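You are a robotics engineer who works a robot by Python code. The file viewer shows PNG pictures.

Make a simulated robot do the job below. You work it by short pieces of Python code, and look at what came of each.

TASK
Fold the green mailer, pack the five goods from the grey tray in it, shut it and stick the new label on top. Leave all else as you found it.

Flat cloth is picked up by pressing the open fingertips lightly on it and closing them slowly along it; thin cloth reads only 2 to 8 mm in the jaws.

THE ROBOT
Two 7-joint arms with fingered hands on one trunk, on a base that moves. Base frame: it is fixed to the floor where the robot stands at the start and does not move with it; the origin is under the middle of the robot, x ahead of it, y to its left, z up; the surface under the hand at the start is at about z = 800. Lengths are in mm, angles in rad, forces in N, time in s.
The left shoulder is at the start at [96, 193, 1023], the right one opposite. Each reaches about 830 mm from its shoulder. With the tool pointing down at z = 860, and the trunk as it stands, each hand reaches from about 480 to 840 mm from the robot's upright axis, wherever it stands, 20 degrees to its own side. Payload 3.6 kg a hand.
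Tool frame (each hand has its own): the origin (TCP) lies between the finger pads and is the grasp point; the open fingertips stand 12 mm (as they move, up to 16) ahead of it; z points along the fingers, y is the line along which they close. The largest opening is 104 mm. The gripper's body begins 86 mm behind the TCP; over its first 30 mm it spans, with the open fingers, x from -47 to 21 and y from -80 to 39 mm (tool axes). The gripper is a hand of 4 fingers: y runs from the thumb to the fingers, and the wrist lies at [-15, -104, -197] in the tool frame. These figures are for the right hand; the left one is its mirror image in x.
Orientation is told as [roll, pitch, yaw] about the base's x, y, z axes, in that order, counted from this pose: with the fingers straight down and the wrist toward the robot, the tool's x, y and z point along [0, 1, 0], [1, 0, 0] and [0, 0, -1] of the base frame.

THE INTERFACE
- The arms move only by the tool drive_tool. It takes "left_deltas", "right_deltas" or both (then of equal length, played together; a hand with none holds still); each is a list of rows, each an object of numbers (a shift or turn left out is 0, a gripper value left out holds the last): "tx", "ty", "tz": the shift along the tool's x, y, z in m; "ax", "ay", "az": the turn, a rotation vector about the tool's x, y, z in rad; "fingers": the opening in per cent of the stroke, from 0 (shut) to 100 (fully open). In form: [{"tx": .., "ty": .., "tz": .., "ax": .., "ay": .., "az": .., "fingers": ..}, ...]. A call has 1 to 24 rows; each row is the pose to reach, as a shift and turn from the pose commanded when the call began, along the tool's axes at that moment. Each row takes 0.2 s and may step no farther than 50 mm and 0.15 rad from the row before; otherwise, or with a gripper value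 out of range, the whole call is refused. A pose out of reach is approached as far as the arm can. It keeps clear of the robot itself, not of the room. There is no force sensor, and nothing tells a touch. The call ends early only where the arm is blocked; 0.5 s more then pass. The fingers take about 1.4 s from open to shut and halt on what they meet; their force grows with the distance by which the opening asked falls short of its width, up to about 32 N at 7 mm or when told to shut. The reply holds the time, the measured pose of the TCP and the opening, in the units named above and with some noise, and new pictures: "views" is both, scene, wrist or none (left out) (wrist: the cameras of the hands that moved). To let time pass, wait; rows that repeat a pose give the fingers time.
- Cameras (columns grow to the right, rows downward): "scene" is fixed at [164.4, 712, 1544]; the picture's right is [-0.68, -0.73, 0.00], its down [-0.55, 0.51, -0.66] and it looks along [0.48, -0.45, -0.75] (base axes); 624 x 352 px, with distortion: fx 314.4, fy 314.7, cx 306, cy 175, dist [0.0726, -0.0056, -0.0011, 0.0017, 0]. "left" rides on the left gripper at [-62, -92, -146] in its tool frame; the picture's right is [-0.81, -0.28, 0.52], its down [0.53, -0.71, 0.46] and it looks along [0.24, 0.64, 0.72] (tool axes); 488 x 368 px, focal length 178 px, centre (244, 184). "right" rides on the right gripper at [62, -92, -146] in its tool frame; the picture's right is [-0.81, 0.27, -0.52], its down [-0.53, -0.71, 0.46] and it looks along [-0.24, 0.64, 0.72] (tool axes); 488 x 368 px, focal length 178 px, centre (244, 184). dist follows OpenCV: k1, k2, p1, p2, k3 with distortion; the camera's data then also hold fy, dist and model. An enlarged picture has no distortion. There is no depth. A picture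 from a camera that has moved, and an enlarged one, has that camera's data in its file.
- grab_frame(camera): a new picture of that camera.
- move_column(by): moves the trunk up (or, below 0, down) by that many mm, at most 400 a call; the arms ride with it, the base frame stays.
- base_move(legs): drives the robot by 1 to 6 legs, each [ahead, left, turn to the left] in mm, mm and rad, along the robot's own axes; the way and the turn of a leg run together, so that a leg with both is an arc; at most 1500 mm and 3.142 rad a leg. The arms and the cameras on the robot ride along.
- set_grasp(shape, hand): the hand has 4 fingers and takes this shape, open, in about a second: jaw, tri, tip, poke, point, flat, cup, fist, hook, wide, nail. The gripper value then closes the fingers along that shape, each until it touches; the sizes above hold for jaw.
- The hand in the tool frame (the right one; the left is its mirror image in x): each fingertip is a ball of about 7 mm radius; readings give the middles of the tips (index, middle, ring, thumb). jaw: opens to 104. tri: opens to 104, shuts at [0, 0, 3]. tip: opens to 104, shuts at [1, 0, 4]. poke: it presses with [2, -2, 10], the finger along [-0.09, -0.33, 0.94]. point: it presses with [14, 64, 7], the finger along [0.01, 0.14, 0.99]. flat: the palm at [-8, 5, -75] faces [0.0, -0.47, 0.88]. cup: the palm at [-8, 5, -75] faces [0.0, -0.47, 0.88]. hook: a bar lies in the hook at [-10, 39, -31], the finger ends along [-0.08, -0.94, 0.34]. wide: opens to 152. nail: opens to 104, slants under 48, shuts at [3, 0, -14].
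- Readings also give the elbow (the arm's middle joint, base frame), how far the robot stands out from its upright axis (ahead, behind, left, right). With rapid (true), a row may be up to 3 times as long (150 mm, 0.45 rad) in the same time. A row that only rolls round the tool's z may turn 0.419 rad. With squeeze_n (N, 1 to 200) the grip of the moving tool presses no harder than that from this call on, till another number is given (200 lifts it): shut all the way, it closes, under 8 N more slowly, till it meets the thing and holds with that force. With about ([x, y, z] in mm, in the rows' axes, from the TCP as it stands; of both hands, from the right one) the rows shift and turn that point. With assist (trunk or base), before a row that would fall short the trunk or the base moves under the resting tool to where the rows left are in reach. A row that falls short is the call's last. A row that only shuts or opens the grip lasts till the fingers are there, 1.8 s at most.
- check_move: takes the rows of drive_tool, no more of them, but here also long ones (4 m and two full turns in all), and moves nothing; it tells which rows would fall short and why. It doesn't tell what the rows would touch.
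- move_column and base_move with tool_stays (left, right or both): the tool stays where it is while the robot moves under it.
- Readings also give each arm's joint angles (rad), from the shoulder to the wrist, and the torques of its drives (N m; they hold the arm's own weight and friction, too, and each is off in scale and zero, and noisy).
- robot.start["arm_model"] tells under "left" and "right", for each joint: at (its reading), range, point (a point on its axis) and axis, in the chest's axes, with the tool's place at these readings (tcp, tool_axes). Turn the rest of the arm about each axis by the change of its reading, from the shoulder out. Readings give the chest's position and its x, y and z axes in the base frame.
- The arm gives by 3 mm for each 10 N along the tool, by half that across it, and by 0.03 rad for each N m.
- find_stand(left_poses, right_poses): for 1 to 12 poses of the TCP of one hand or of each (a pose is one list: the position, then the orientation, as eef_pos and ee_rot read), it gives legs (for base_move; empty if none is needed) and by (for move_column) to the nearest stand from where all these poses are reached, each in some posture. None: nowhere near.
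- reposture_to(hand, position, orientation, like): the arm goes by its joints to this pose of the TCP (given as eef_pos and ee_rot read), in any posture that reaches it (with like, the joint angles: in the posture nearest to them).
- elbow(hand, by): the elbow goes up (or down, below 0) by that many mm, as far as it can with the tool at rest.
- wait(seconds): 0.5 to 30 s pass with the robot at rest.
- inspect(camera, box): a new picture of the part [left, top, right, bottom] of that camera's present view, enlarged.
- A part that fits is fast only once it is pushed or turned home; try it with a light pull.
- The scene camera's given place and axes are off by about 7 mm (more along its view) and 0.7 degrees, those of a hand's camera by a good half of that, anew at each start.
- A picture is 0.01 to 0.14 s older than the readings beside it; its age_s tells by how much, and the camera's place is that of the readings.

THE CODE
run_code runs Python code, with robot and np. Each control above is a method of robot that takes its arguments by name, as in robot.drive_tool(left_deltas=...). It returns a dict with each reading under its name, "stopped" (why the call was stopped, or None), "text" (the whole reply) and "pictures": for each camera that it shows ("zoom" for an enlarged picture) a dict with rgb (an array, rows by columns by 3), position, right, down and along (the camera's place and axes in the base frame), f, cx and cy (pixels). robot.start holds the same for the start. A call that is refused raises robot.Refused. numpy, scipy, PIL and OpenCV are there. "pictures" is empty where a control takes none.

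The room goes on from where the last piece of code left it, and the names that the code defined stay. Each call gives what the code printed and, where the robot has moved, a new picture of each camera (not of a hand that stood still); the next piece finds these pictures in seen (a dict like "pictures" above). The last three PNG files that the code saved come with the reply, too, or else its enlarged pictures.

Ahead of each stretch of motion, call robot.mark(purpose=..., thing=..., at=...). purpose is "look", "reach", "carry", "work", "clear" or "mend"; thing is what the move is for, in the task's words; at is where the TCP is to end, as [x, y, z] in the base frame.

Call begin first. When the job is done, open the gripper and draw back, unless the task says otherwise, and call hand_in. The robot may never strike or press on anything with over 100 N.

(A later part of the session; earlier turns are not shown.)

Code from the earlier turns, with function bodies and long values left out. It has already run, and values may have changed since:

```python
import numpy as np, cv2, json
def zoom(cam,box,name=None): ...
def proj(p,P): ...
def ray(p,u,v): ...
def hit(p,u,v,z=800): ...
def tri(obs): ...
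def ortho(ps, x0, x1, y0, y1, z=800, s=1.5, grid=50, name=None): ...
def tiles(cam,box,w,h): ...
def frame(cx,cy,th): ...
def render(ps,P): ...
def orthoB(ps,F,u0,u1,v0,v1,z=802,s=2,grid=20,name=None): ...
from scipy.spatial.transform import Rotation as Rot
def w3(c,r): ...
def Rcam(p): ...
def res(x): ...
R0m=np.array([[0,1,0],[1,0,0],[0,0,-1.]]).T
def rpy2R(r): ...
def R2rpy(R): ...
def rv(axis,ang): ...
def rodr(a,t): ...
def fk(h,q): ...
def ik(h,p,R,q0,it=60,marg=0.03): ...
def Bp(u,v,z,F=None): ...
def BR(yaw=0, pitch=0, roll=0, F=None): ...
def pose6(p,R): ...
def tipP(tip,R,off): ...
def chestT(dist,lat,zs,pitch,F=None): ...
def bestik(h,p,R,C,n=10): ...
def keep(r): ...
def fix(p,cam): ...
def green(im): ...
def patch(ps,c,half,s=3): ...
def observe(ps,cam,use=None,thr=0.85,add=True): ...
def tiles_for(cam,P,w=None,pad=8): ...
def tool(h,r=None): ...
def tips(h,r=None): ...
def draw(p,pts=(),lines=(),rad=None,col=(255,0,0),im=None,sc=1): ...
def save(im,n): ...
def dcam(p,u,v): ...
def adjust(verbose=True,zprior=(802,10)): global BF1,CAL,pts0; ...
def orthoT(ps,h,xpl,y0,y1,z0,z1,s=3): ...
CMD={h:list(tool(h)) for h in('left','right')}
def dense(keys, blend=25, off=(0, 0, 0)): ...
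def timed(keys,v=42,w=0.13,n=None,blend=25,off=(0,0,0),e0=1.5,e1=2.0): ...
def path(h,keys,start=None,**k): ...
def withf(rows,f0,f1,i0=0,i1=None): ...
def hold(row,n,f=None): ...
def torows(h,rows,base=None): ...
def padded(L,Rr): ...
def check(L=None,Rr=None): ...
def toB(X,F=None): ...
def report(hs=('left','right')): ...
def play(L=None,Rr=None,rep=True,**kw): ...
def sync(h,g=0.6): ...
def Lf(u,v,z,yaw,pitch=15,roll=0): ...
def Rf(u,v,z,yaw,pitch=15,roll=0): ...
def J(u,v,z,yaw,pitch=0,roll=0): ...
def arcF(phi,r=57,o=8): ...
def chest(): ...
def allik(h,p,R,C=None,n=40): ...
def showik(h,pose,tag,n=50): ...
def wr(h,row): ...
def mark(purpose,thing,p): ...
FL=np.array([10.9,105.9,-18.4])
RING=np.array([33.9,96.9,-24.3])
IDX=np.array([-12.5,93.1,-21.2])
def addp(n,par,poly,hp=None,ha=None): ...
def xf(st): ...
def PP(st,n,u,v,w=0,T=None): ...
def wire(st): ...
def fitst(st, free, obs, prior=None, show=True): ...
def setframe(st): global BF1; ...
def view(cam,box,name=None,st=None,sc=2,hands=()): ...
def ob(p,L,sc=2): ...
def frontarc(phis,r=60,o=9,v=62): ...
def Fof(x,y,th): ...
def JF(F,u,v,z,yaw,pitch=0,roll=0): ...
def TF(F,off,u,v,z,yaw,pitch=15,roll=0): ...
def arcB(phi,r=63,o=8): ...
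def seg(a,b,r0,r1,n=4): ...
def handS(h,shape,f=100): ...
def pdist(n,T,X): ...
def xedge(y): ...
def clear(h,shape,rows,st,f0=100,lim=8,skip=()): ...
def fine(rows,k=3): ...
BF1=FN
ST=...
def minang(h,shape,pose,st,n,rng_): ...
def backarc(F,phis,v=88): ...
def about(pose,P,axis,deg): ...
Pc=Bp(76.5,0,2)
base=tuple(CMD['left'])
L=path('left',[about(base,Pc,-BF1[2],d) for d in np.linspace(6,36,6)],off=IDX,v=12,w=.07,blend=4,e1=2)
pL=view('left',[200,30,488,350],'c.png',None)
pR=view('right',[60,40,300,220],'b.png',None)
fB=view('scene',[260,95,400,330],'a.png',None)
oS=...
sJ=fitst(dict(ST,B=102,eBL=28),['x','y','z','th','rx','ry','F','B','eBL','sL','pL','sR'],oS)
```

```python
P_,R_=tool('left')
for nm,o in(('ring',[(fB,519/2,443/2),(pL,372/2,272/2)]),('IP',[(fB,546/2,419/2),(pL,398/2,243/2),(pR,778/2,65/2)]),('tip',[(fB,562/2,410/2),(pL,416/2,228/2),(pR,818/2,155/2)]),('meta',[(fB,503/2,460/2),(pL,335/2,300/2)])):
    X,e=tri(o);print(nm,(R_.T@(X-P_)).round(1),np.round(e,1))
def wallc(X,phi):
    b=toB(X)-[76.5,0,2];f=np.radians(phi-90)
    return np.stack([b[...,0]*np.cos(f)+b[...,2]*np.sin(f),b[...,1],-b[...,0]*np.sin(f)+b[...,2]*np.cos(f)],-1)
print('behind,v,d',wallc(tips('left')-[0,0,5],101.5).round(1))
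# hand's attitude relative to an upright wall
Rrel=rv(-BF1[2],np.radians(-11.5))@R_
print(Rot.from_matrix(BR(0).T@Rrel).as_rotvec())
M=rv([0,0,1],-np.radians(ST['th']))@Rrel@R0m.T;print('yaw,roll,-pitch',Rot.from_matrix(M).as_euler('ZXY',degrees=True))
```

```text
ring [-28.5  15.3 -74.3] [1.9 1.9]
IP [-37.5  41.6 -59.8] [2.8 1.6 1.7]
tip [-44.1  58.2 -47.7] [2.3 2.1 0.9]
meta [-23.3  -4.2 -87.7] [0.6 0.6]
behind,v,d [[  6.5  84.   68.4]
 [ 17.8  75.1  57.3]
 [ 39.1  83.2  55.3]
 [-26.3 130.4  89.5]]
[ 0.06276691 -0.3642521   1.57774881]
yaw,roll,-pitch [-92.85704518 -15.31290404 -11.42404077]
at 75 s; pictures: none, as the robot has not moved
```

```python
_handS=handS
def handS(h,shape,f=100):
    S=_handS(h,shape,f)
    if shape=='flat':
        t=seg((14,-30,-103),(23,-4,-88),16,16,3)+seg((29,15,-73),(37.5,41,-59),11,10,4)+seg((37.5,41,-59),(41,57,-47),10,7.5,3)
        mi=np.array([-1,1,1]) if h=='left' else np.ones(3)
        S['thumb']=(np.array([a*mi for a,_ in t]),np.array([b for _,b in t]))
    return S
IDXd=np.array([-4,99,-28.]);TH=np.array([[-41,57,-47.],[-37.5,41,-59],[-29,15,-73]])
def hookpose(yaw,pit,roll,v=104,d=50,b=8):
    return tipP(Bp(76.5+b,v,2+d),BR(yaw,pit,roll),IDXd)
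for yaw,pit,roll in((-100,10,15),(-110,10,15),(-115,10,15),(-115,15,20),(-120,15,20),(-110,20,0),(-115,20,10),(-120,20,30)):
    k=hookpose(yaw,pit,roll);print(yaw,pit,roll,wallc(k[0]+TH@k[1].T,90).round().tolist(),'mid',wallc(k[0]+k[1]@FL,90).round(),'wrist',wallc(k[0]+k[1]@[15,-104,-197],90).round(),'cam',wallc(k[0]+k[1]@[-66,-98,-155],90).round())
```

```text
-100 10 15 [[-22.0, 155.0, 51.0], [-18.0, 172.0, 61.0], [-8.0, 199.0, 72.0]] mid [23. 93. 46.] wrist [ 32. 332. 182.] cam [-37. 331. 122.]
-110 10 15 [[-13.0, 159.0, 51.0], [-6.0, 176.0, 61.0], [9.0, 200.0, 72.0]] mid [21. 90. 46.] wrist [ 72. 325. 182.] cam [  4. 336. 122.]
-115 10 15 [[-8.0, 161.0, 51.0], [0.0, 177.0, 61.0], [17.0, 200.0, 72.0]] mid [19. 89. 46.] wrist [ 91. 318. 182.] cam [ 24. 335. 122.]
-115 15 20 [[-7.0, 161.0, 44.0], [2.0, 178.0, 53.0], [19.0, 201.0, 62.0]] mid [19. 89. 48.] wrist [ 91. 330. 161.] cam [ 27. 341.  96.]
-120 15 20 [[-2.0, 162.0, 44.0], [8.0, 178.0, 53.0], [28.0, 200.0, 62.0]] mid [18. 88. 48.] wrist [111. 322. 161.] cam [ 48. 339.  96.]
-110 20 0 [[-11.0, 160.0, 53.0], [-1.0, 177.0, 59.0], [17.0, 201.0, 64.0]] mid [19. 90. 43.] wrist [111. 331. 139.] cam [ 28. 340. 102.]
-115 20 10 [[-6.0, 161.0, 47.0], [4.0, 178.0, 53.0], [23.0, 201.0, 59.0]] mid [18. 88. 46.] wrist [116. 328. 141.] cam [ 41. 341.  90.]
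-120 20 30 [[2.0, 161.0, 35.0], [11.0, 177.0, 41.0], [31.0, 200.0, 49.0]] mid [17. 87. 52.] wrist [108. 333. 137.] cam [ 53. 342.  64.]
at 75 s; pictures: none, as the robot has not moved
```

```python
def atphi(pose,phi): return about(pose,Bp(76.5,0,2),-BF1[2],phi-90)
def rel(pose,phi): return about(pose,Bp(76.5,0,2),-BF1[2],90-phi)
def earsim(rows,phis,a0=30):
    a=a0;out=[]
    for r,phi in zip(rows,phis):
        C,rad=handS('left','flat')['thumb'];
        Cd=np.vstack([np.linspace(C[i],C[i+1],3) for i in range(len(C)-1)]);rd=np.concatenate([np.linspace(rad[i],rad[i+1],3) for i in range(len(C)-1)])
        X=r[0]+Cd@r[1].T
        d=lambda a:(pdist('eBL',xf(dict(ST,B=phi,eBL=a)),X)-rd).min()
        while a<a0 and d(a+1)>0: a+=1
        g=(d(a-1)-d(a+1))/2
        while d(a)<0 and a>-25: a-=1
        out.append((a,round(float(d(a)),1),round(float(g),2)))
    return out
cur=rel(tool('left'),101.5);cur=(cur[0]-[0,0,5],cur[1])
keys=[cur,hookpose(-80,0,0,96,60),hookpose(-80,-3,14,102,50),hookpose(-98,0,18,104,48),hookpose(-103,8,20,104,48)]
rows=timed(keys,v=6,w=.03,blend=6,off=IDXd)
for r,e in list(zip(rows,earsim(rows,[90]*len(rows))))[::2]: print(e,wallc(r[0]+TH@r[1].T,90).round().tolist(),clear('left','flat',[r],dict(ST,B=90,eBL=e[0],fL=0),lim=1))
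```

```text
(30, 10.6, 0.18) [[-26.0, 131.0, 88.0], [-19.0, 148.0, 96.0], [-8.0, 176.0, 102.0]] index-B:-8.5@0 index-lid:-4.8@0 index-eBL:-6@0 index-fL:-5.8@0
(30, 10.9, 0.21) [[-27.0, 131.0, 87.0], [-22.0, 148.0, 95.0], [-11.0, 176.0, 103.0]] index-B:-7.9@0 index-lid:-3.6@0 index-eBL:-6.2@0 index-fL:-5.9@0
(30, 11.2, 0.27) [[-29.0, 131.0, 86.0], [-24.0, 148.0, 95.0], [-15.0, 176.0, 104.0]] index-B:-7.3@0 index-lid:-2.1@0 index-eBL:-6.6@0 index-fL:-5.7@0
(30, 11.6, 0.33) [[-31.0, 131.0, 85.0], [-27.0, 148.0, 94.0], [-19.0, 176.0, 105.0]] palm-fL:-0.3@0 index-B:-6.8@0 index-lid:-0.6@0 index-eBL:-7@0 index-fL:-4.9@0
(30, 12.0, 0.39) [[-32.0, 131.0, 83.0], [-29.0, 148.0, 94.0], [-22.0, 176.0, 105.0]] palm-fL:-1.8@0 index-B:-6.2@0 index-eBL:-7.6@0 index-fL:-3.6@0
(30, 12.5, 0.45) [[-34.0, 131.0, 81.0], [-32.0, 148.0, 93.0], [-26.0, 175.0, 105.0]] palm-fL:-2.5@0 index-B:-5.7@0 index-eBL:-8.2@0 index-fL:-2.1@0
(30, 13.0, 0.51) [[-35.0, 131.0, 80.0], [-34.0, 147.0, 91.0], [-30.0, 175.0, 105.0]] palm-fL:-2.2@0 index-B:-6.3@0 index-eBL:-9@0 index-fL:-0.4@0
(30, 12.2, 0.51) [[-36.0, 132.0, 77.0], [-36.0, 148.0, 89.0], [-33.0, 175.0, 103.0]] palm-fL:-0.4@0 index-B:-6.7@0 index-eBL:-9.5@0
(30, 10.5, 0.58) [[-37.0, 132.0, 72.0], [-38.0, 148.0, 85.0], [-35.0, 175.0, 100.0]] palm-fL:0.4@0 index-B:-7.1@0 index-eBL:-9.7@0
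(30, 9.3, 0.66) [[-38.0, 133.0, 68.0], [-39.0, 149.0, 81.0], [-38.0, 175.0, 97.0]] palm-fL:0.4@0 index-B:-7.5@0 index-eBL:-9.9@0
(30, 8.8, 0.75) [[-39.0, 135.0, 64.0], [-41.0, 150.0, 77.0], [-40.0, 176.0, 94.0]] index-B:-7.9@0 index-eBL:-9.8@0
(30, 6.7, 0.8) [[-39.0, 137.0, 61.0], [-41.0, 152.0, 74.0], [-40.0, 178.0, 91.0]] index-B:-8.4@0 index-eBL:-9.2@0
(30, 2.8, 0.81) [[-37.0, 140.0, 60.0], [-38.0, 155.0, 73.0], [-36.0, 181.0, 89.0]] index-B:-8.8@0 index-eBL:-9.3@0
(28, 0.5, 0.77) [[-35.0, 143.0, 59.0], [-35.0, 158.0, 71.0], [-32.0, 184.0, 88.0]] index-B:-8.5@0 index-eBL:-8.1@0
(23, 0.7, 0.82) [[-32.0, 145.0, 57.0], [-32.0, 161.0, 70.0], [-28.0, 187.0, 86.0]] index-B:-8.1@0 index-eBL:-9.2@0 thumb-eBL:0.9@0
(19, 0.2, 0.89) [[-30.0, 148.0, 56.0], [-29.0, 164.0, 69.0], [-23.0, 189.0, 85.0]] index-B:-7.6@0 index-eBL:-8.3@0 thumb-eBL:0.2@0
(14, 0.5, 0.79) [[-28.0, 151.0, 55.0], [-26.0, 167.0, 67.0], [-19.0, 192.0, 83.0]] index-B:-7.1@0 index-eBL:-7.4@0 thumb-eBL:0.5@0
(10, 0.1, 0.9) [[-25.0, 153.0, 53.0], [-23.0, 169.0, 65.0], [-15.0, 194.0, 80.0]] index-B:-6.8@0 index-eBL:-6.7@0 thumb-eBL:0.1@0
(5, 0.9, 0.89) [[-23.0, 154.0, 51.0], [-20.0, 171.0, 62.0], [-11.0, 196.0, 76.0]] index-B:-6.5@0 index-eBL:-6.3@0
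(2, 0.0, 1.09) [[-21.0, 155.0, 49.0], [-18.0, 172.0, 59.0], [-8.0, 198.0, 72.0]] index-B:-6.2@0 index-eBL:-5.7@0 thumb-eBL:0.1@0
(-1, 1.0, 1.05) [[-20.0, 156.0, 48.0], [-16.0, 173.0, 58.0], [-6.0, 199.0, 70.0]] index-B:-6@0 index-eBL:-5.5@0 thumb-eBL:1@0
at 75 s; pictures: none, as the robot has not moved
```

```python
keys=[about(base,Pc,-BF1[2],12),about(base,Pc,-BF1[2],-4)]+[atphi(k,83) for k in(hookpose(-84,2,0,96,62),hookpose(-83,-3,14,102,51),hookpose(-98,0,18,104,49),hookpose(-104,8,20,104,49))]
L=path('left',keys,v=16,w=.09,blend=8,off=IDXd)
print(len(L),check(L+path('left',[atphi(hookpose(-104,8,20,104,49),a) for a in range(90,156,8)],start=L[-1],off=IDXd)))
mark('mend','green mailer back wall',L[-1][0])
play(L);report(['right'])
pL=view('left',[200,30,488,350],'c.png',dict(ST,B=80,eBL=0))
pR=view('right',[60,40,300,220],'b.png',dict(ST,B=80,eBL=0),hands=['left'])
fB=view('scene',[230,150,370,310],'a.png',None,hands=['left'])
```

```text
25 every row is in reach
left tcpB [125.5 190.7  11.3] err [-0.  -0.4  3.9] [-0.001  0.007  0.006] gap 0.2 tips [[-10.6, 96.2, -23.8], [10.7, 106.3, -19.6], [33.2, 97.4, -24.5], [-40.9, 55.9, -46.5]]
   tipsB [[86.2, 106.6, 47.6], [104.6, 91.3, 50.0], [127.4, 95.9, 58.2], [64.0, 156.5, 56.1]]
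   q [0.784, 0.747, -0.398, 1.41, 1.614, -1.267, -1.607] tau [7.94, 7.01, 3.76, 1.22, 0.04, -0.47, -0.45] elbowB [-133.  428.  208.]
t 80.7 chest [130.6, 205.4, 1229.4]
right tcpB [-78.3  69.2   8. ] err [ 1.6  4.6 14.5] [ 0.036 -0.064 -0.002] gap 101.7 tips [[6.3, 57.8, 3.2], [-11.3, 60.5, 3.2], [-27.7, 59.9, 0.0], [0.2, -58.7, 1.8]]
   tipsB [[-20.6, 76.1, 10.7], [-17.7, 58.5, 10.0], [-18.4, 42.0, 12.3], [-136.6, 69.0, 0.6]]
   q [1.271, 0.339, -1.845, 2.154, -0.002, -1.583, 1.67] tau [2.93, 4.1, -4.01, -3.44, 3.01, 0.09, 0.05] elbowB [-190. -247.  218.]
t 80.7 chest [130.6, 205.4, 1229.4]
at 81 s; pictures: scene, left, c.png, b.png, a.png
```

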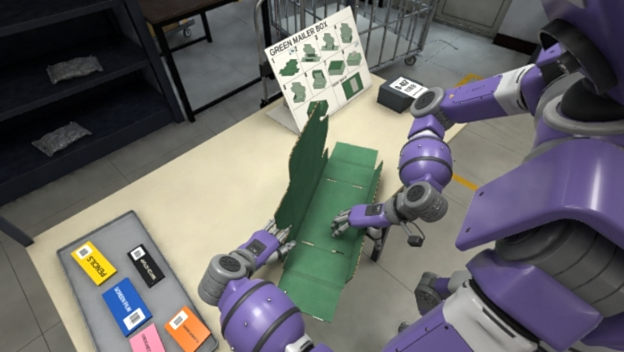

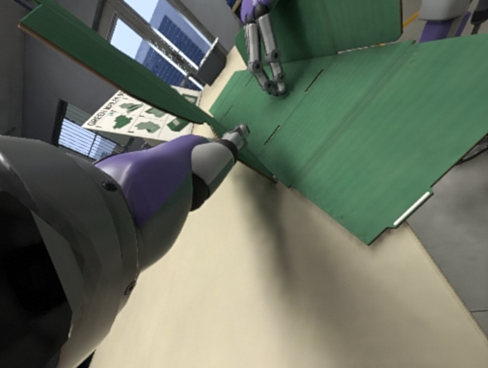

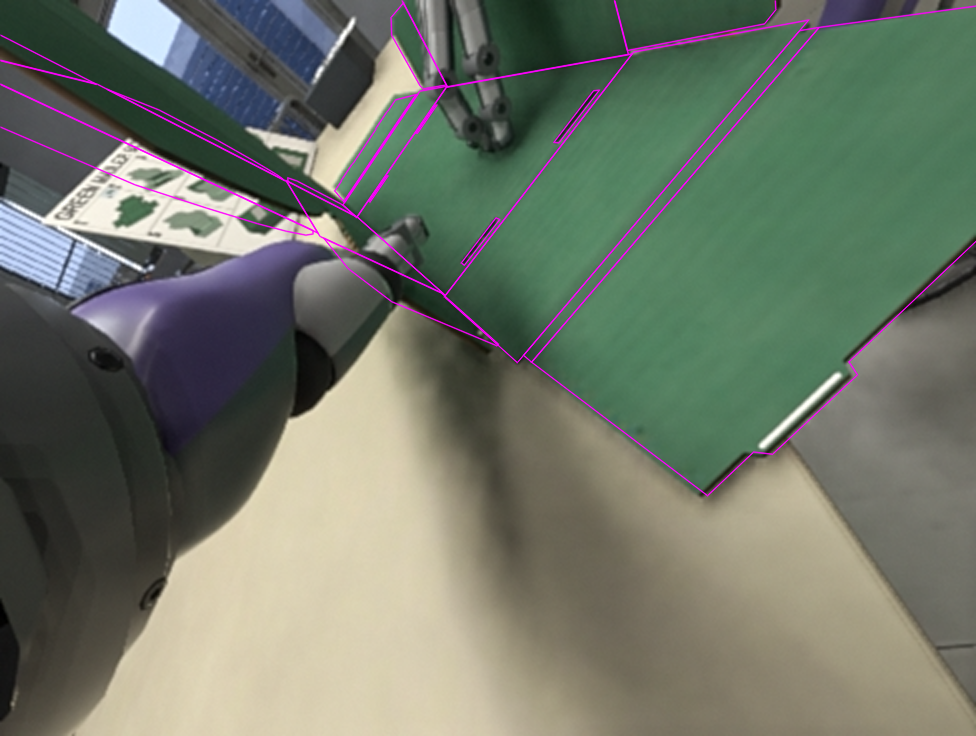

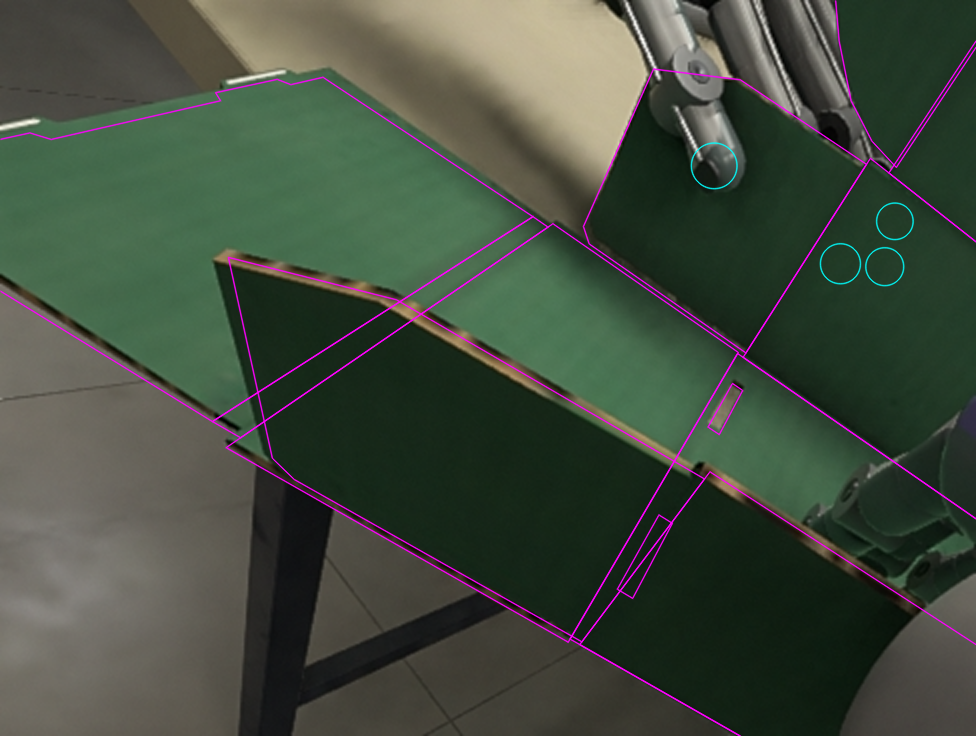

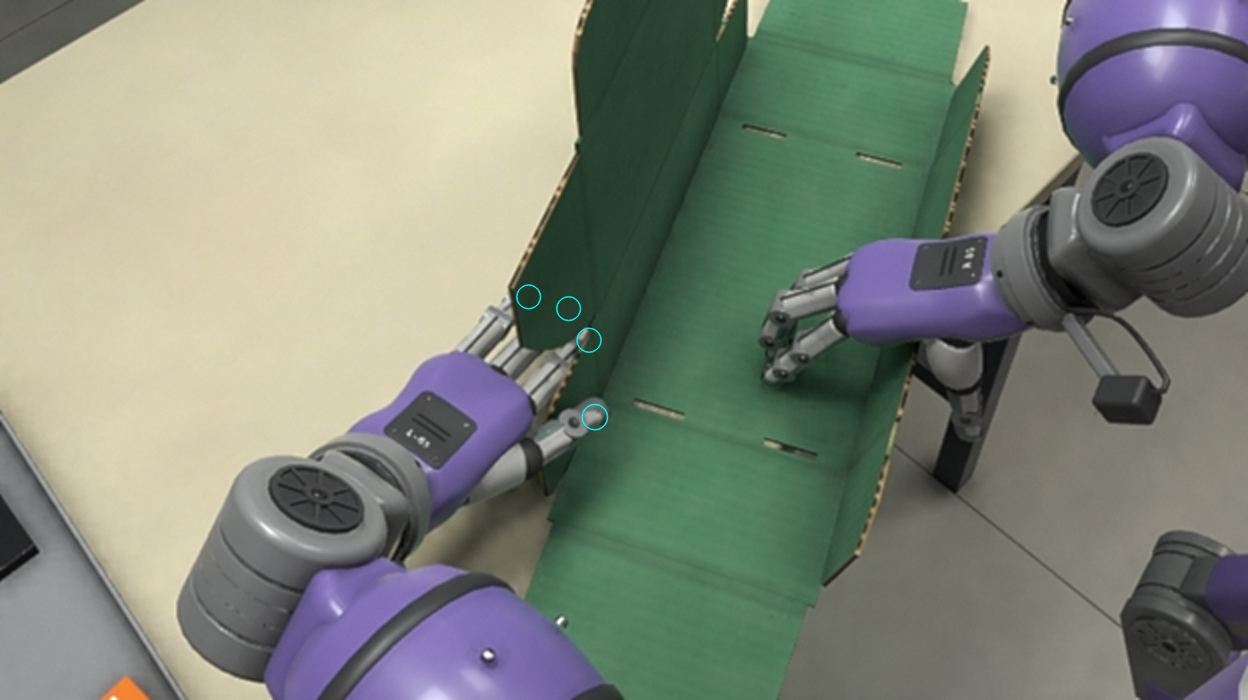

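```python
def errs(h):
    p,R=tool(h);return np.linalg.norm(p-CMD[h][0]),np.linalg.norm(Rot.from_matrix(R@CMD[h][1].T).as_rotvec())
hp=lambda a: atphi(hookpose(np.interp(a,[83,100],[-104,-109]),8,20,np.interp(a,[83,100],[104,102]),49),a)
L=path('left',[hp(a) for a in range(90,124,8)],v=14,w=.08,blend=4,off=IDXd,e1=1)
mark('work','green mailer back wall',hp(150)[0])
play(L);report(['right']);print(errs('left'))
if errs('left')[1]<0.06:
    L=path('left',[hp(a) for a in range(130,153,7)],v=14,w=.08,blend=4,off=IDXd,e0=1,e1=2)
    play(L);report(['right']);print(errs('left'))
pL=view('left',[150,0,488,260],'c.png',dict(ST,B=140,eBL=0))
fB=view('scene',[230,130,400,310],'a.png',dict(ST,B=140,eBL=0),hands=['left'])
```

```text
left tcpB [117.1 184.7  42.9] err [-0.2 -0.6  1.8] [-0.004  0.001  0.004] gap 95.9 tips [[-12.1, 94.7, -22.7], [10.7, 106.3, -19.6], [33.2, 97.4, -24.5], [-40.7, 57.7, -46.6]]
   tipsB [[58.0, 106.5, 40.8], [69.0, 88.2, 55.2], [81.7, 90.8, 76.2], [38.1, 155.0, 37.4]]
   q [0.353, 0.84, -0.206, 1.885, 1.415, -0.778, -1.941] tau [5.04, 7.27, 4.47, 2.39, 0.22, 0.18, -0.19] elbowB [-222.  474.  208.]
t 83.2 chest [130.5, 205.6, 1229.4]
right tcpB [-78.3  69.1   9.1] err [ 1.7  4.6 15.6] [ 0.034 -0.065 -0.   ] gap 101.4 tips [[6.3, 57.8, 3.2], [-10.5, 58.7, 2.9], [-27.7, 59.9, 0.0], [0.2, -58.7, 1.8]]
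   tipsB [[-20.5, 76.1, 11.8], [-19.4, 59.3, 11.3], [-18.2, 42.0, 13.5], [-136.5, 68.8, 1.7]]
   q [1.272, 0.339, -1.845, 2.152, 0.0, -1.581, 1.67] tau [1.9, 3.86, -4.08, -3.21, 3.13, 0.13, 0.03] elbowB [-192. -248.  217.]
t 83.2 chest [130.5, 205.6, 1229.4]
(np.float64(1.9038283422653461), np.float64(0.0058272416686235146))
left tcpB [101.3 189.3  65.2] err [4.8 7.4 9. ] [-0.045  0.009  0.016] gap 95.9 tips [[-5.1, 96.5, -24.0], [10.7, 106.3, -19.6], [33.2, 97.4, -24.5], [-43.9, 56.0, -46.8]]
   tipsB [[50.4, 106.2, 44.9], [54.3, 91.7, 56.8], [55.9, 95.1, 81.2], [34.0, 159.9, 22.1]]
   q [0.049, 0.784, -0.117, 2.005, 1.539, -0.346, -2.536] tau [-8.97, 6.04, -6.76, -0.88, -0.96, -4.48, -0.87] elbowB [-294.  480.  202.]
t 85.4 chest [130.6, 205.8, 1229.5]
right tcpB [-78.5  69.3   9.5] err [ 1.4  4.6 16. ] [ 0.037 -0.069 -0.002] gap 101.9 tips [[6.3, 57.8, 3.2], [-10.1, 59.2, 3.7], [-27.7, 59.9, 0.0], [0.2, -58.7, 1.8]]
   tipsB [[-20.8, 76.2, 12.5], [-19.1, 59.8, 11.3], [-18.6, 42.1, 14.2], [-136.7, 69.1, 1.8]]
   q [1.271, 0.337, -1.847, 2.154, -0.003, -1.585, 1.672] tau [2.15, 3.9, -4.29, -3.67, 3.24, 0.27, 0.03] elbowB [-193. -244.  215.]
t 85.4 chest [130.6, 205.8, 1229.5]
(np.float64(12.617956285167669), np.float64(0.048264639211947985))
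at 85 s; pictures: scene, left, c.png, a.png
```

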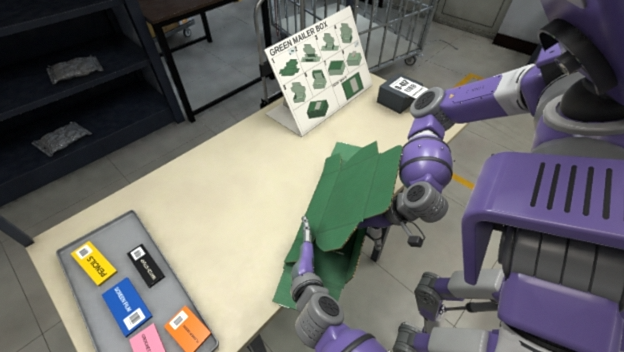

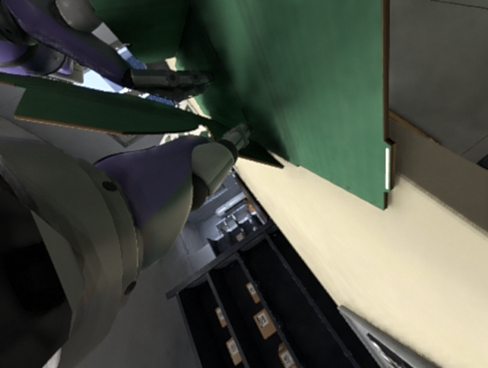

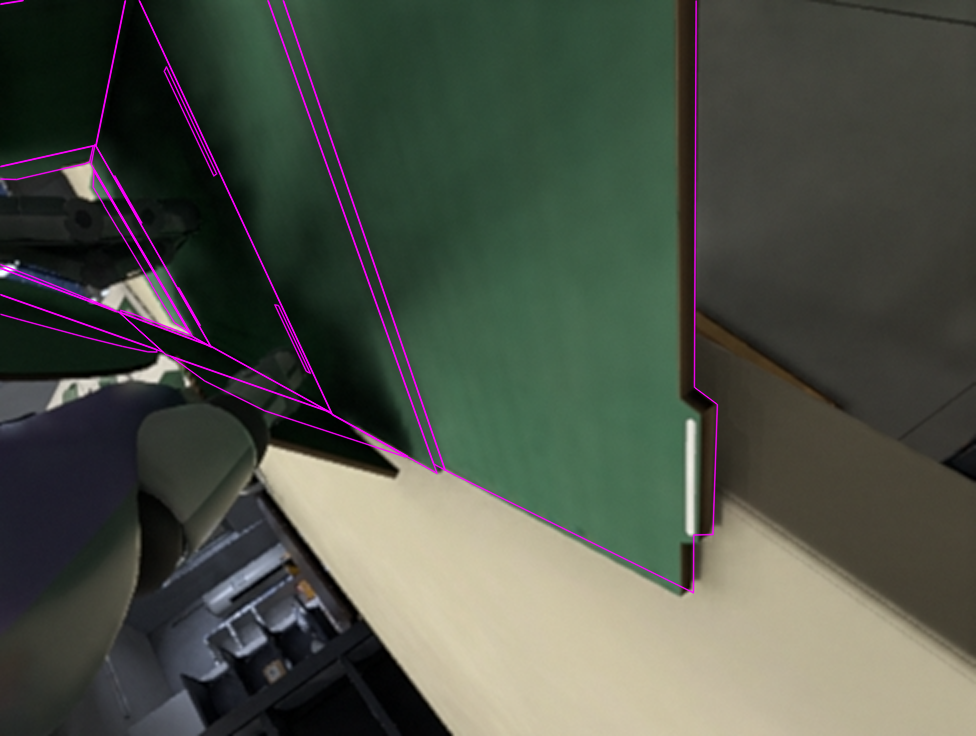

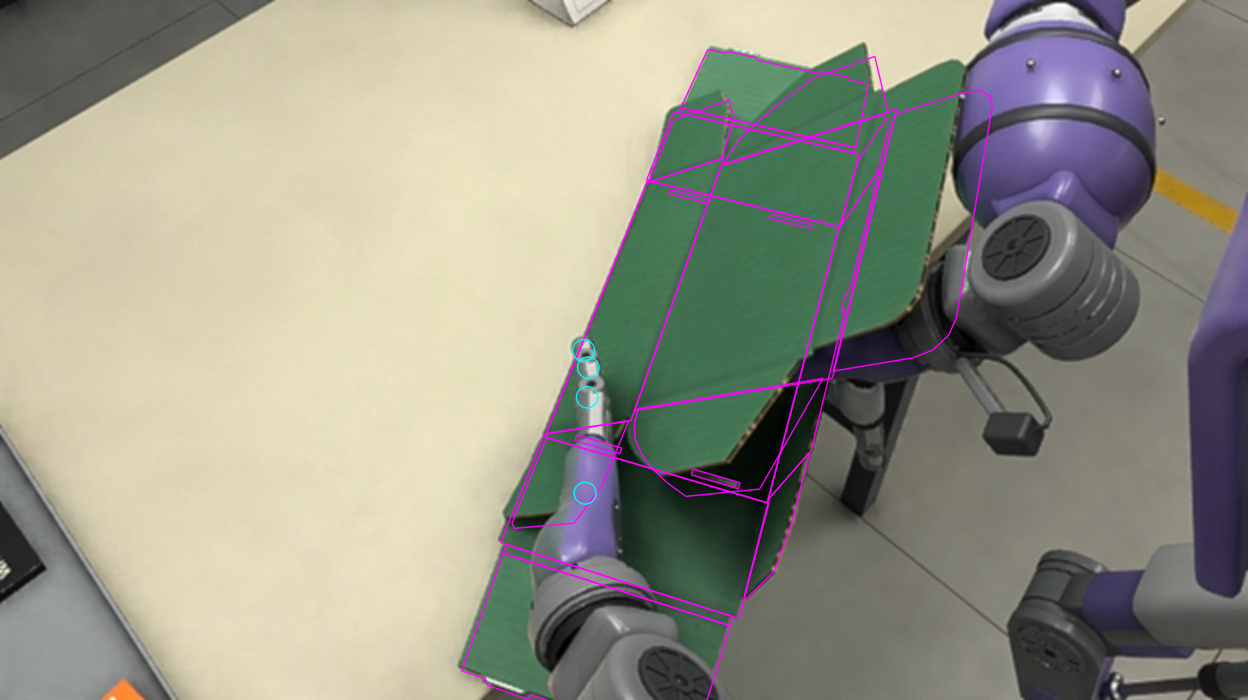

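```python
k72=hp(74)
out=(k72[0]+66*BF1[2]+np.array([0,0,-6]),k72[1])
L=path('left',[hp(a) for a in(140,125,110,95,82)]+[k72,out,tipP(Bp(92,182,30),BR(-105,12,0),IDX)],v=30,w=.13,blend=10,off=IDXd)
print(len(L),check(L))
mark('clear','green mailer back wall',L[-1][0])
play(L)
pL=view('left',[120,0,488,280],'c.png',dict(ST,B=74,eBL=20))
fB=view('scene',[200,70,420,320],'a.png',dict(ST,B=74,eBL=20),hands=['left'])
pR=view('right',[60,20,330,220],'b.png',dict(ST,B=74,eBL=20),hands=['left'])
```

```text
15 every row is in reach
left tcpB [127.3 262.8 -10.8] err [ 0.5  0.6 -0.7] [-0.     0.002 -0.006] gap 95.9 tips [[-12.1, 96.3, -23.9], [10.7, 106.3, -19.6], [33.2, 97.4, -24.5], [-40.5, 57.4, -46.4]]
   tipsB [[92.1, 179.9, 32.6], [111.2, 163.6, 30.4], [135.5, 167.0, 33.3], [76.0, 228.6, 46.6]]
   q [0.974, 0.726, -0.464, 0.948, 1.698, -1.553, -1.792] tau [11.91, 6.71, 3.86, 1.66, 0.84, -0.18, -0.12] elbowB [-98. 412. 230.]
t 89.7 chest [130.6, 205.6, 1229.4]
at 90 s; pictures: scene, left, c.png, a.png, b.png
```

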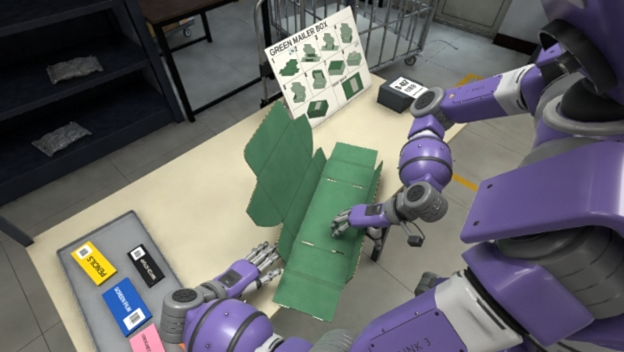

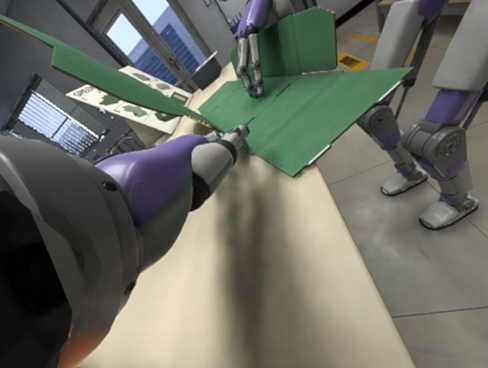

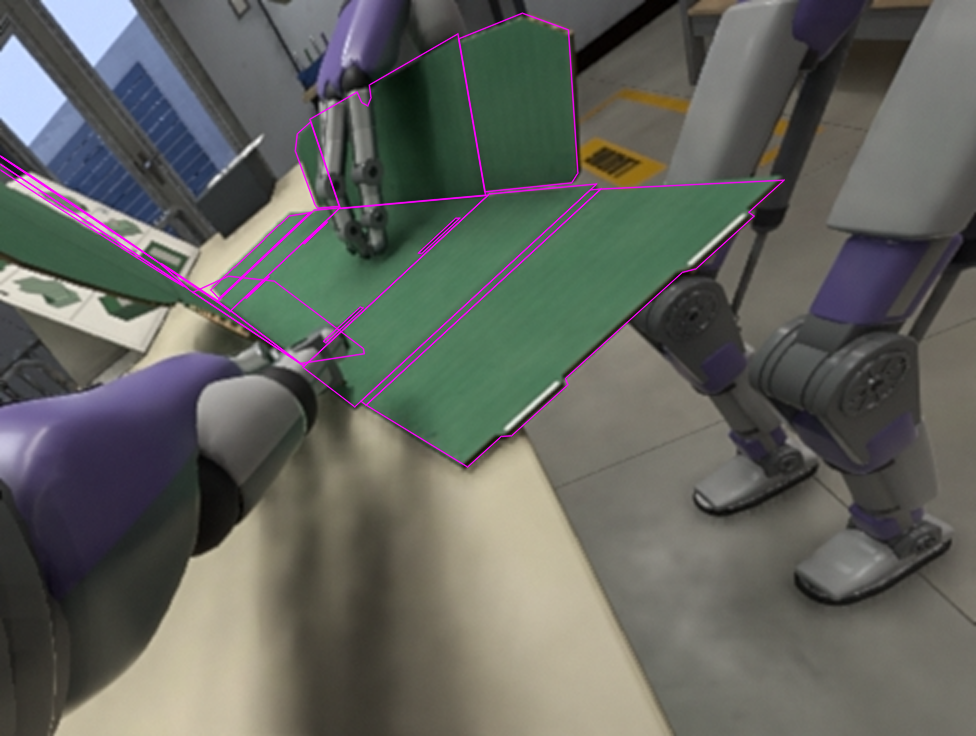

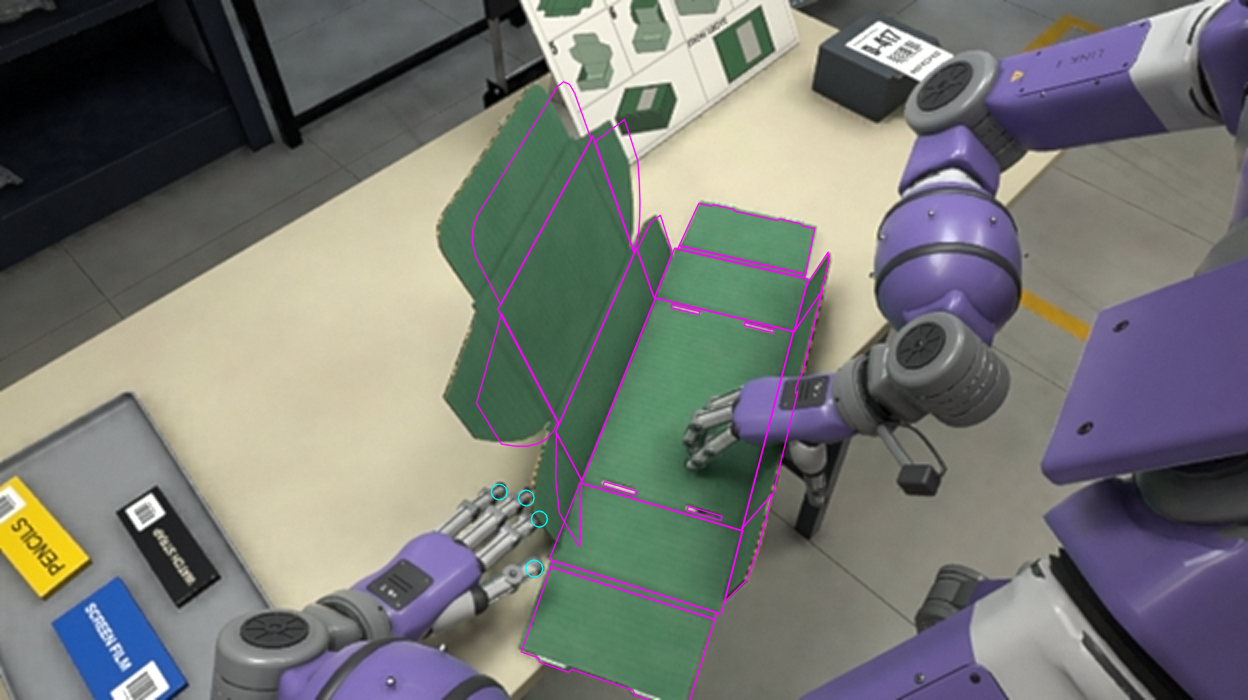

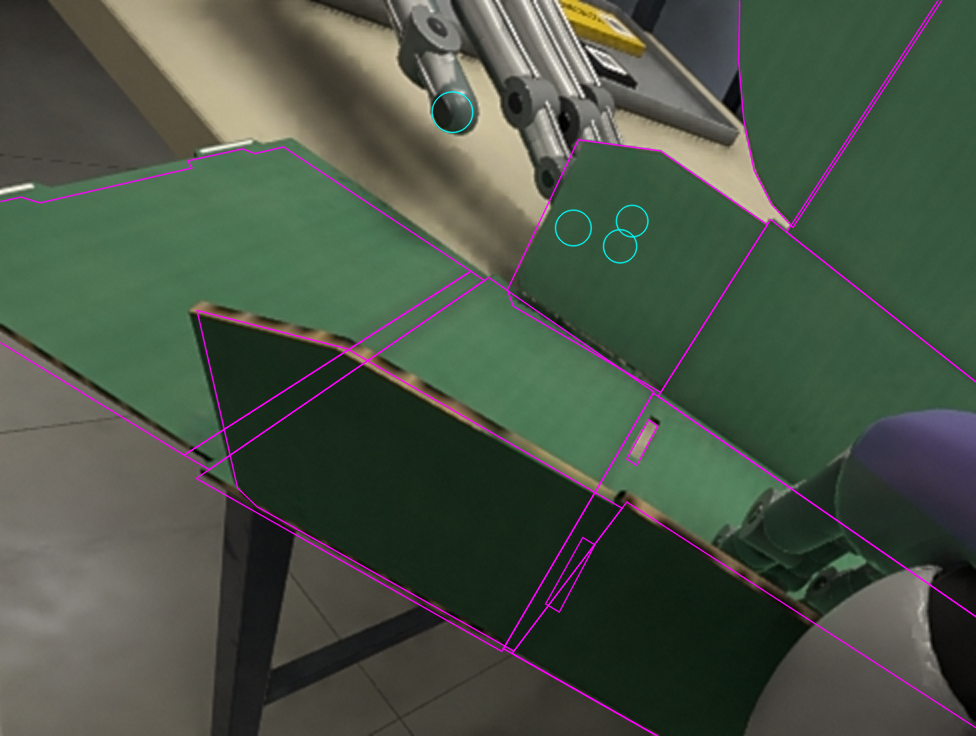

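```python
oS=ob(fB,[(699,202,'iR',70.3,-281),(816,227,'iR',-70.3,-281),(522,650,'iL',70.3,281),(602,483,'base',56.3,114),(720,517,'base',-56.3,114),(444,397,'fL',272.3,178),(474,437,'fL',220.4,178),(473,303,'lid',303,110),(655,215,'eBR',136.3,-189.2),(609,121,'fR',272.3,-178),(550,422,'B',154,117.5),(746,579,'eFL',-136.3,189.2),(828,253,'eFR',-136.3,-189.2)])+ob(pR,[(581,141,'eBL',136.3,189.2),(660,151,'eBL',148.8,164.3),(773,219,'B',154,117.5)])+ob(pL,[(467,466,'iL',70.3,281),(783,180,'iL',-70.3,281),(571,31,'eFL',-136.3,189.2),(458,35,'F',-154,117.5)])
ST=fitst(dict(ST,B=72,eBL=0),['x','y','th','F','B','lid','eBL','fL','fR'],oS,prior=dict(fL=4,fR=4));setframe(ST)
def earpose(side,wall,al,yaw,st,rho=56,d=27,pit=12,roll=0,o=9,rng_=(15,70)):
    h='left' if side=='L' else 'right';s=1 if side=='L' else -1;n='e'+wall+side;sg=1 if wall=='B' else -1
    T=xf(dict(st,**{n:al}));Rn,tn=T[n];R=BR(s*yaw,pit,s*roll)
    tp=np.array([IDX,FL,RING])*[s,1,1]@R.T@Rn   # tips in the ear's axes
    i=np.argmax(tp[:,2]);w=np.exp((tp[:,2]-tp[i,2])/5);c=(w[:,None]*tp).sum(0)/w.sum();c[2]=tp[i,2]
    return tn+Rn@(np.array([sg*(76.5+d),s*(117.5+rho),-o])-c),R
def earB(side,als,st): return [earpose(side,'B',a,np.interp(a,[10,90,155],[-105,-85,-58]),st) for a in als]
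def earF(side,als,st): return [earpose(side,'F',a,np.interp(a,[0,90,155],[-65,-90,-112]),st) for a in als]
for a in(0,30,60,90,120,140,158):
    k=earB('L',[a],ST)[0];print('B',a,toB(k[0]+np.array([IDX,FL,RING,[-41,57,-47]])@k[1].T).round().tolist(),clear('left','flat',[k+(None,)],dict(ST,eBL=a),lim=5))
for a in(0,30,60,90,120,140,158):
    k=earF('L',[a],ST)[0];print('F',a,toB(k[0]+np.array([IDX,FL,RING,[-41,57,-47]])@k[1].T).round().tolist(),clear('left','flat',[k+(None,)],dict(ST,eFL=a,eBL=82),lim=5))
```

```text
{'x': 486.9, 'y': 313.1, 'th': 28.5, 'F': 75.0, 'B': 68.9, 'lid': -1.0, 'eBL': 8.8, 'fL': -9.7, 'fR': 1.2} res [0.6 1.4 1.6 1.4 0.5 0.9 1.4 2.7 1.6 1.4 6.3 1.  1.7 1.6 1.2 1.2 1.5 1.1 1.6 0.5]
B 0 [[95.0, 174.0, 24.0], [114.0, 155.0, 24.0], [139.0, 159.0, 28.0], [78.0, 221.0, 41.0]] index-eBL:-0.9@0
B 30 [[65.0, 174.0, 34.0], [86.0, 157.0, 34.0], [110.0, 163.0, 38.0], [44.0, 219.0, 52.0]] index-eBL:-0.8@0
B 60 [[32.0, 162.0, 43.0], [55.0, 148.0, 43.0], [78.0, 157.0, 47.0], [5.0, 204.0, 61.0]] index-eBL:0.8@0 middle-eBL:-1@0
B 90 [[10.0, 138.0, 47.0], [35.0, 127.0, 47.0], [57.0, 138.0, 51.0], [-22.0, 176.0, 65.0]] middle-eBL:-1@0
B 120 [[6.0, 101.0, 46.0], [32.0, 95.0, 46.0], [51.0, 112.0, 50.0], [-33.0, 131.0, 64.0]] middle-eBL:-1@0
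B 140 [[12.0, 75.0, 41.0], [39.0, 73.0, 41.0], [55.0, 92.0, 45.0], [-31.0, 99.0, 59.0]] middle-eBL:-1@0 ring-eBL:0.6@0
B 158 [[22.0, 55.0, 36.0], [49.0, 56.0, 36.0], [63.0, 77.0, 40.0], [-24.0, 74.0, 53.0]] middle-eBL:2.2@0 ring-eBL:-1@0
F 0 [[-136.0, 157.0, 22.0], [-109.0, 155.0, 22.0], [-92.0, 174.0, 26.0], [-179.0, 182.0, 40.0]] ring-eFL:-0.9@0
F 30 [[-108.0, 163.0, 30.0], [-81.0, 157.0, 30.0], [-62.0, 174.0, 34.0], [-147.0, 194.0, 47.0]] ring-eFL:-1@0
F 60 [[-76.0, 157.0, 38.0], [-51.0, 148.0, 38.0], [-30.0, 161.0, 41.0], [-110.0, 193.0, 55.0]] middle-eFL:-1@0 ring-eFL:-0.3@0
F 90 [[-54.0, 140.0, 42.0], [-31.0, 126.0, 42.0], [-8.0, 137.0, 46.0], [-82.0, 180.0, 60.0]] middle-eFL:-1@0
F 120 [[-47.0, 111.0, 42.0], [-26.0, 94.0, 42.0], [-2.0, 100.0, 46.0], [-68.0, 156.0, 60.0]] index-eFL:3.9@0 middle-eFL:-1@0
F 140 [[-50.0, 89.0, 39.0], [-31.0, 70.0, 39.0], [-6.0, 73.0, 43.0], [-65.0, 137.0, 57.0]] index-eFL:-0.8@0 middle-eFL:0.3@0
F 158 [[-57.0, 74.0, 36.0], [-40.0, 53.0, 36.0], [-15.0, 53.0, 40.0], [-68.0, 122.0, 54.0]] palm-eBL:-1.6@0 index-eFL:-0.8@0 ring-eBL:2.9@0
at 90 s; pictures: none, as the robot has not moved
```

```python
EP=np.array([1.6,4.6,14.5]);EA=np.array([0.036,-0.064,0.0])
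def pressed(pose,k,ep=EP,ea=EA): return pose[0]-k*ep,Rot.from_rotvec(-k*ea).as_matrix()@pose[1]
Rm=tool('right')[1];MT=np.array([-11,59.2,3.5])
a=tipP(Bp(-19,58,24),Rm,MT);b=tipP(Bp(-19,-28,24),Rm,MT);c=tipP(Bp(-19,-28,10),Rm,MT)
Rr=path('right',[a,b,c,pressed(c,0.75)],v=22,w=.05,blend=10,off=MT,e1=3)
print(len(Rr),clear('right','jaw',fine(Rr[1:-3]),ST,lim=5))
L=path('left',earB('L',range(14,159,12),ST),v=24,w=.12,blend=6,off=FL,e1=3)
print(len(L),check(hold(CMD['left'],len(Rr))+L,Rr))
mark('reach','green mailer base',c[0])
play(None,Rr)
mark('work','green mailer left back ear',L[-1][0])
play(L)
pL=view('left',[120,0,488,280],'c.png',dict(ST,eBL=158))
fB=view('scene',[200,70,420,320],'a.png',dict(ST,eBL=158),hands=['left'])
pR=view('right',[20,20,330,250],'b.png',dict(ST,eBL=158),hands=['left'])
```

```text
9 
12 every row is in reach
right tcpB [-79.5 -18.9   8.6] err [ 0.8  2.  11.3] [ 0.019 -0.038  0.002] gap 100.7 tips [[6.3, 57.8, 3.2], [-11.2, 60.8, 1.9], [-27.7, 59.9, 0.0], [0.2, -58.7, 1.8]]
   tipsB [[-21.7, -11.7, 10.6], [-18.5, -29.2, 11.4], [-19.3, -45.8, 12.4], [-137.8, -19.4, 1.8]]
   q [1.342, 0.641, -1.88, 2.278, -0.01, -1.401, 1.653] tau [5.97, 2.97, -0.4, -1.12, 1.48, 0.22, 0.06] elbowB [-228. -329.  255.]
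t 92.0 chest [132.2, 206.1, 1227.2]
left tcpB [-12.7 133.7  -3.8] err [ 1.2 -0.5  0.6] [ 0.002 -0.004 -0.004] gap 0.1 tips [[-11.9, 97.0, -25.6], [10.9, 105.9, -20.5], [32.1, 96.9, -23.0], [-40.5, 57.4, -46.4]]
   tipsB [[24.2, 51.3, 41.6], [48.7, 55.0, 38.6], [61.8, 74.1, 39.2], [-22.9, 72.9, 53.5]]
   q [0.126, 0.721, -0.274, 2.152, 0.789, -0.768, -0.3] tau [3.27, 4.4, 3.82, 4.11, 0.32, 0.9, -0.1] elbowB [-287.  461.  184.]
t 95.6 chest [132.1, 206.2, 1227.2]
at 96 s; pictures: scene, right, left, c.png, a.png, b.png
```

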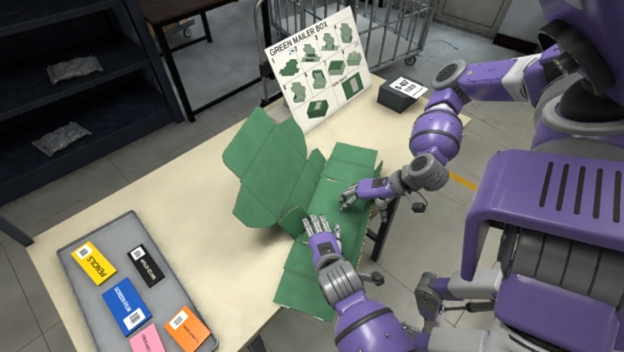

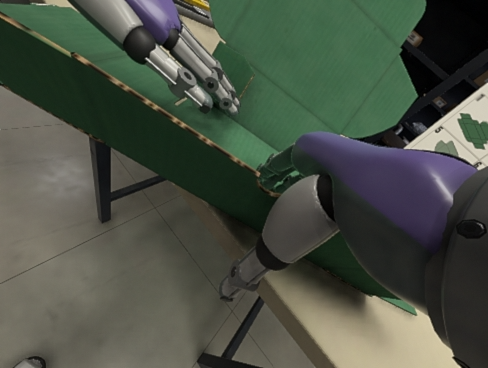

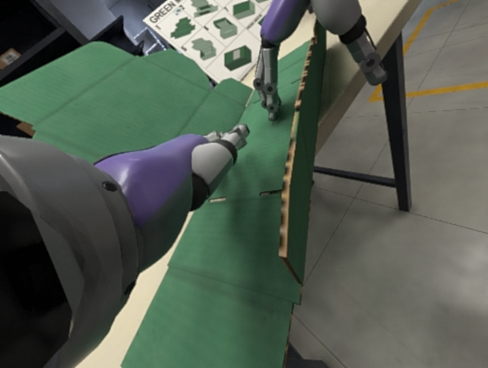

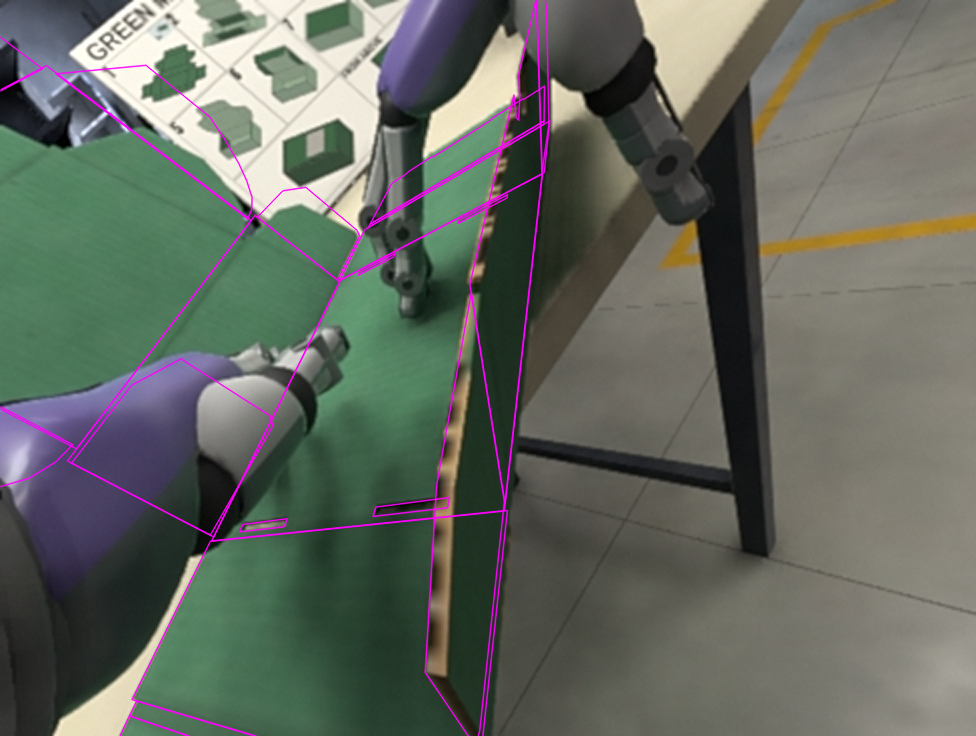

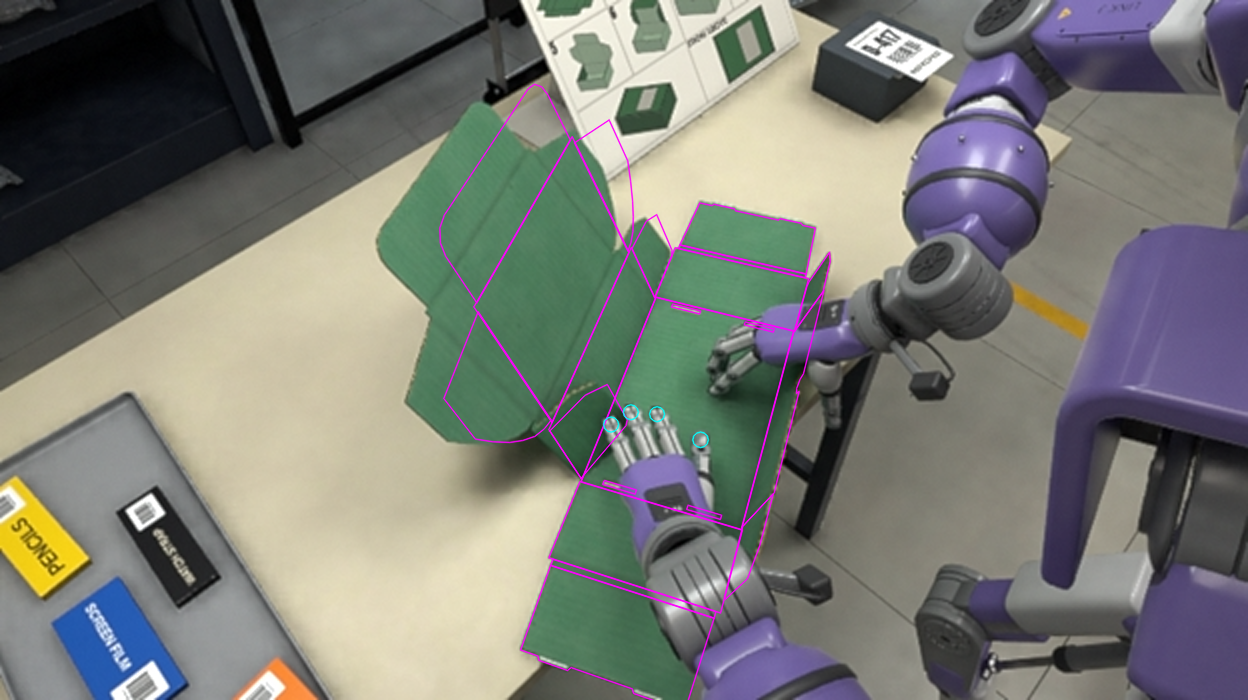

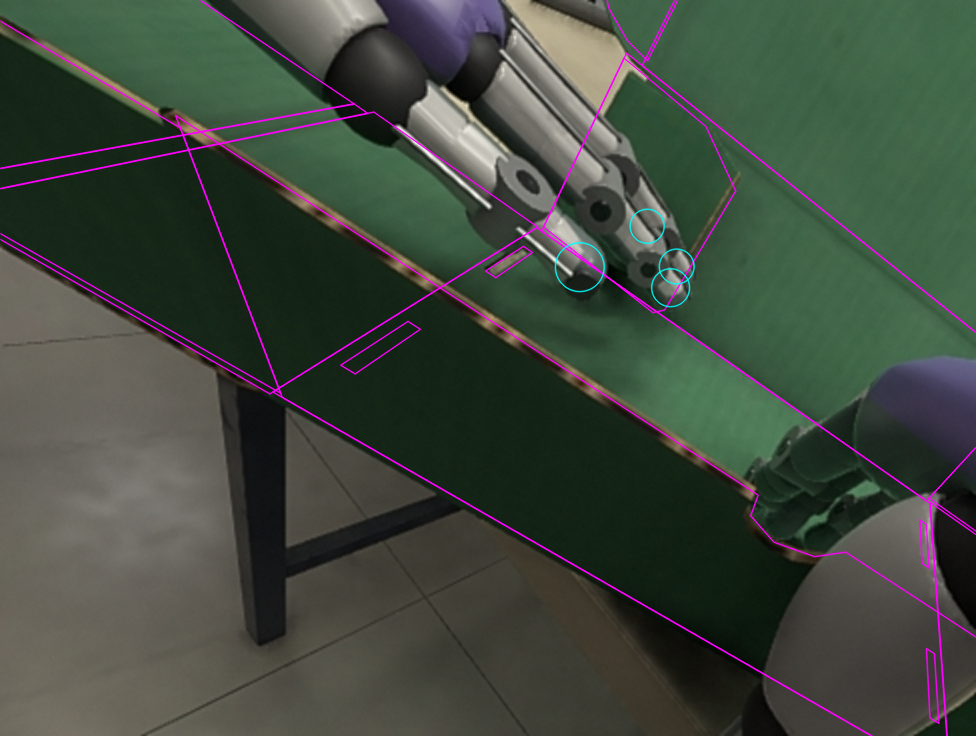

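```python
sE=fitst(dict(ST,B=56,eBL=148),['B','lid','eBL'],ob(fB,[(405,400,'fL',272.3,178),(426,313,'lid',303,110),(646,218,'eBR',136.3,-189.2),(594,384,'eBL',136.3,189.2),(535,431,'B',154,117.5)])+ob(pR,[(739,173,'eBL',136.3,189.2),(630,73,'B',154,117.5)]),prior=dict(lid=4))
k0=earF('L',[-8],ST)[0]
L=path('left',earB('L',[140,115,90,70],ST)+[Lf(-20,205,45,-80,12),Lf(-105,215,35,-66,12),k0],v=36,w=.13,blend=14,off=FL)
print(len(L),check(L),clear('left','flat',fine(L[4:]),dict(ST,eBL=76),lim=5))
```

```text
{'B': 55.7, 'lid': -0.9, 'eBL': 152.9} res [1.9 0.6 2.2 2.3 2.5 0.8 0.7]
14 every row is in reach middle-eBL:-1.3@0 ring-eFL:2.5@23
at 96 s; pictures: scene
```

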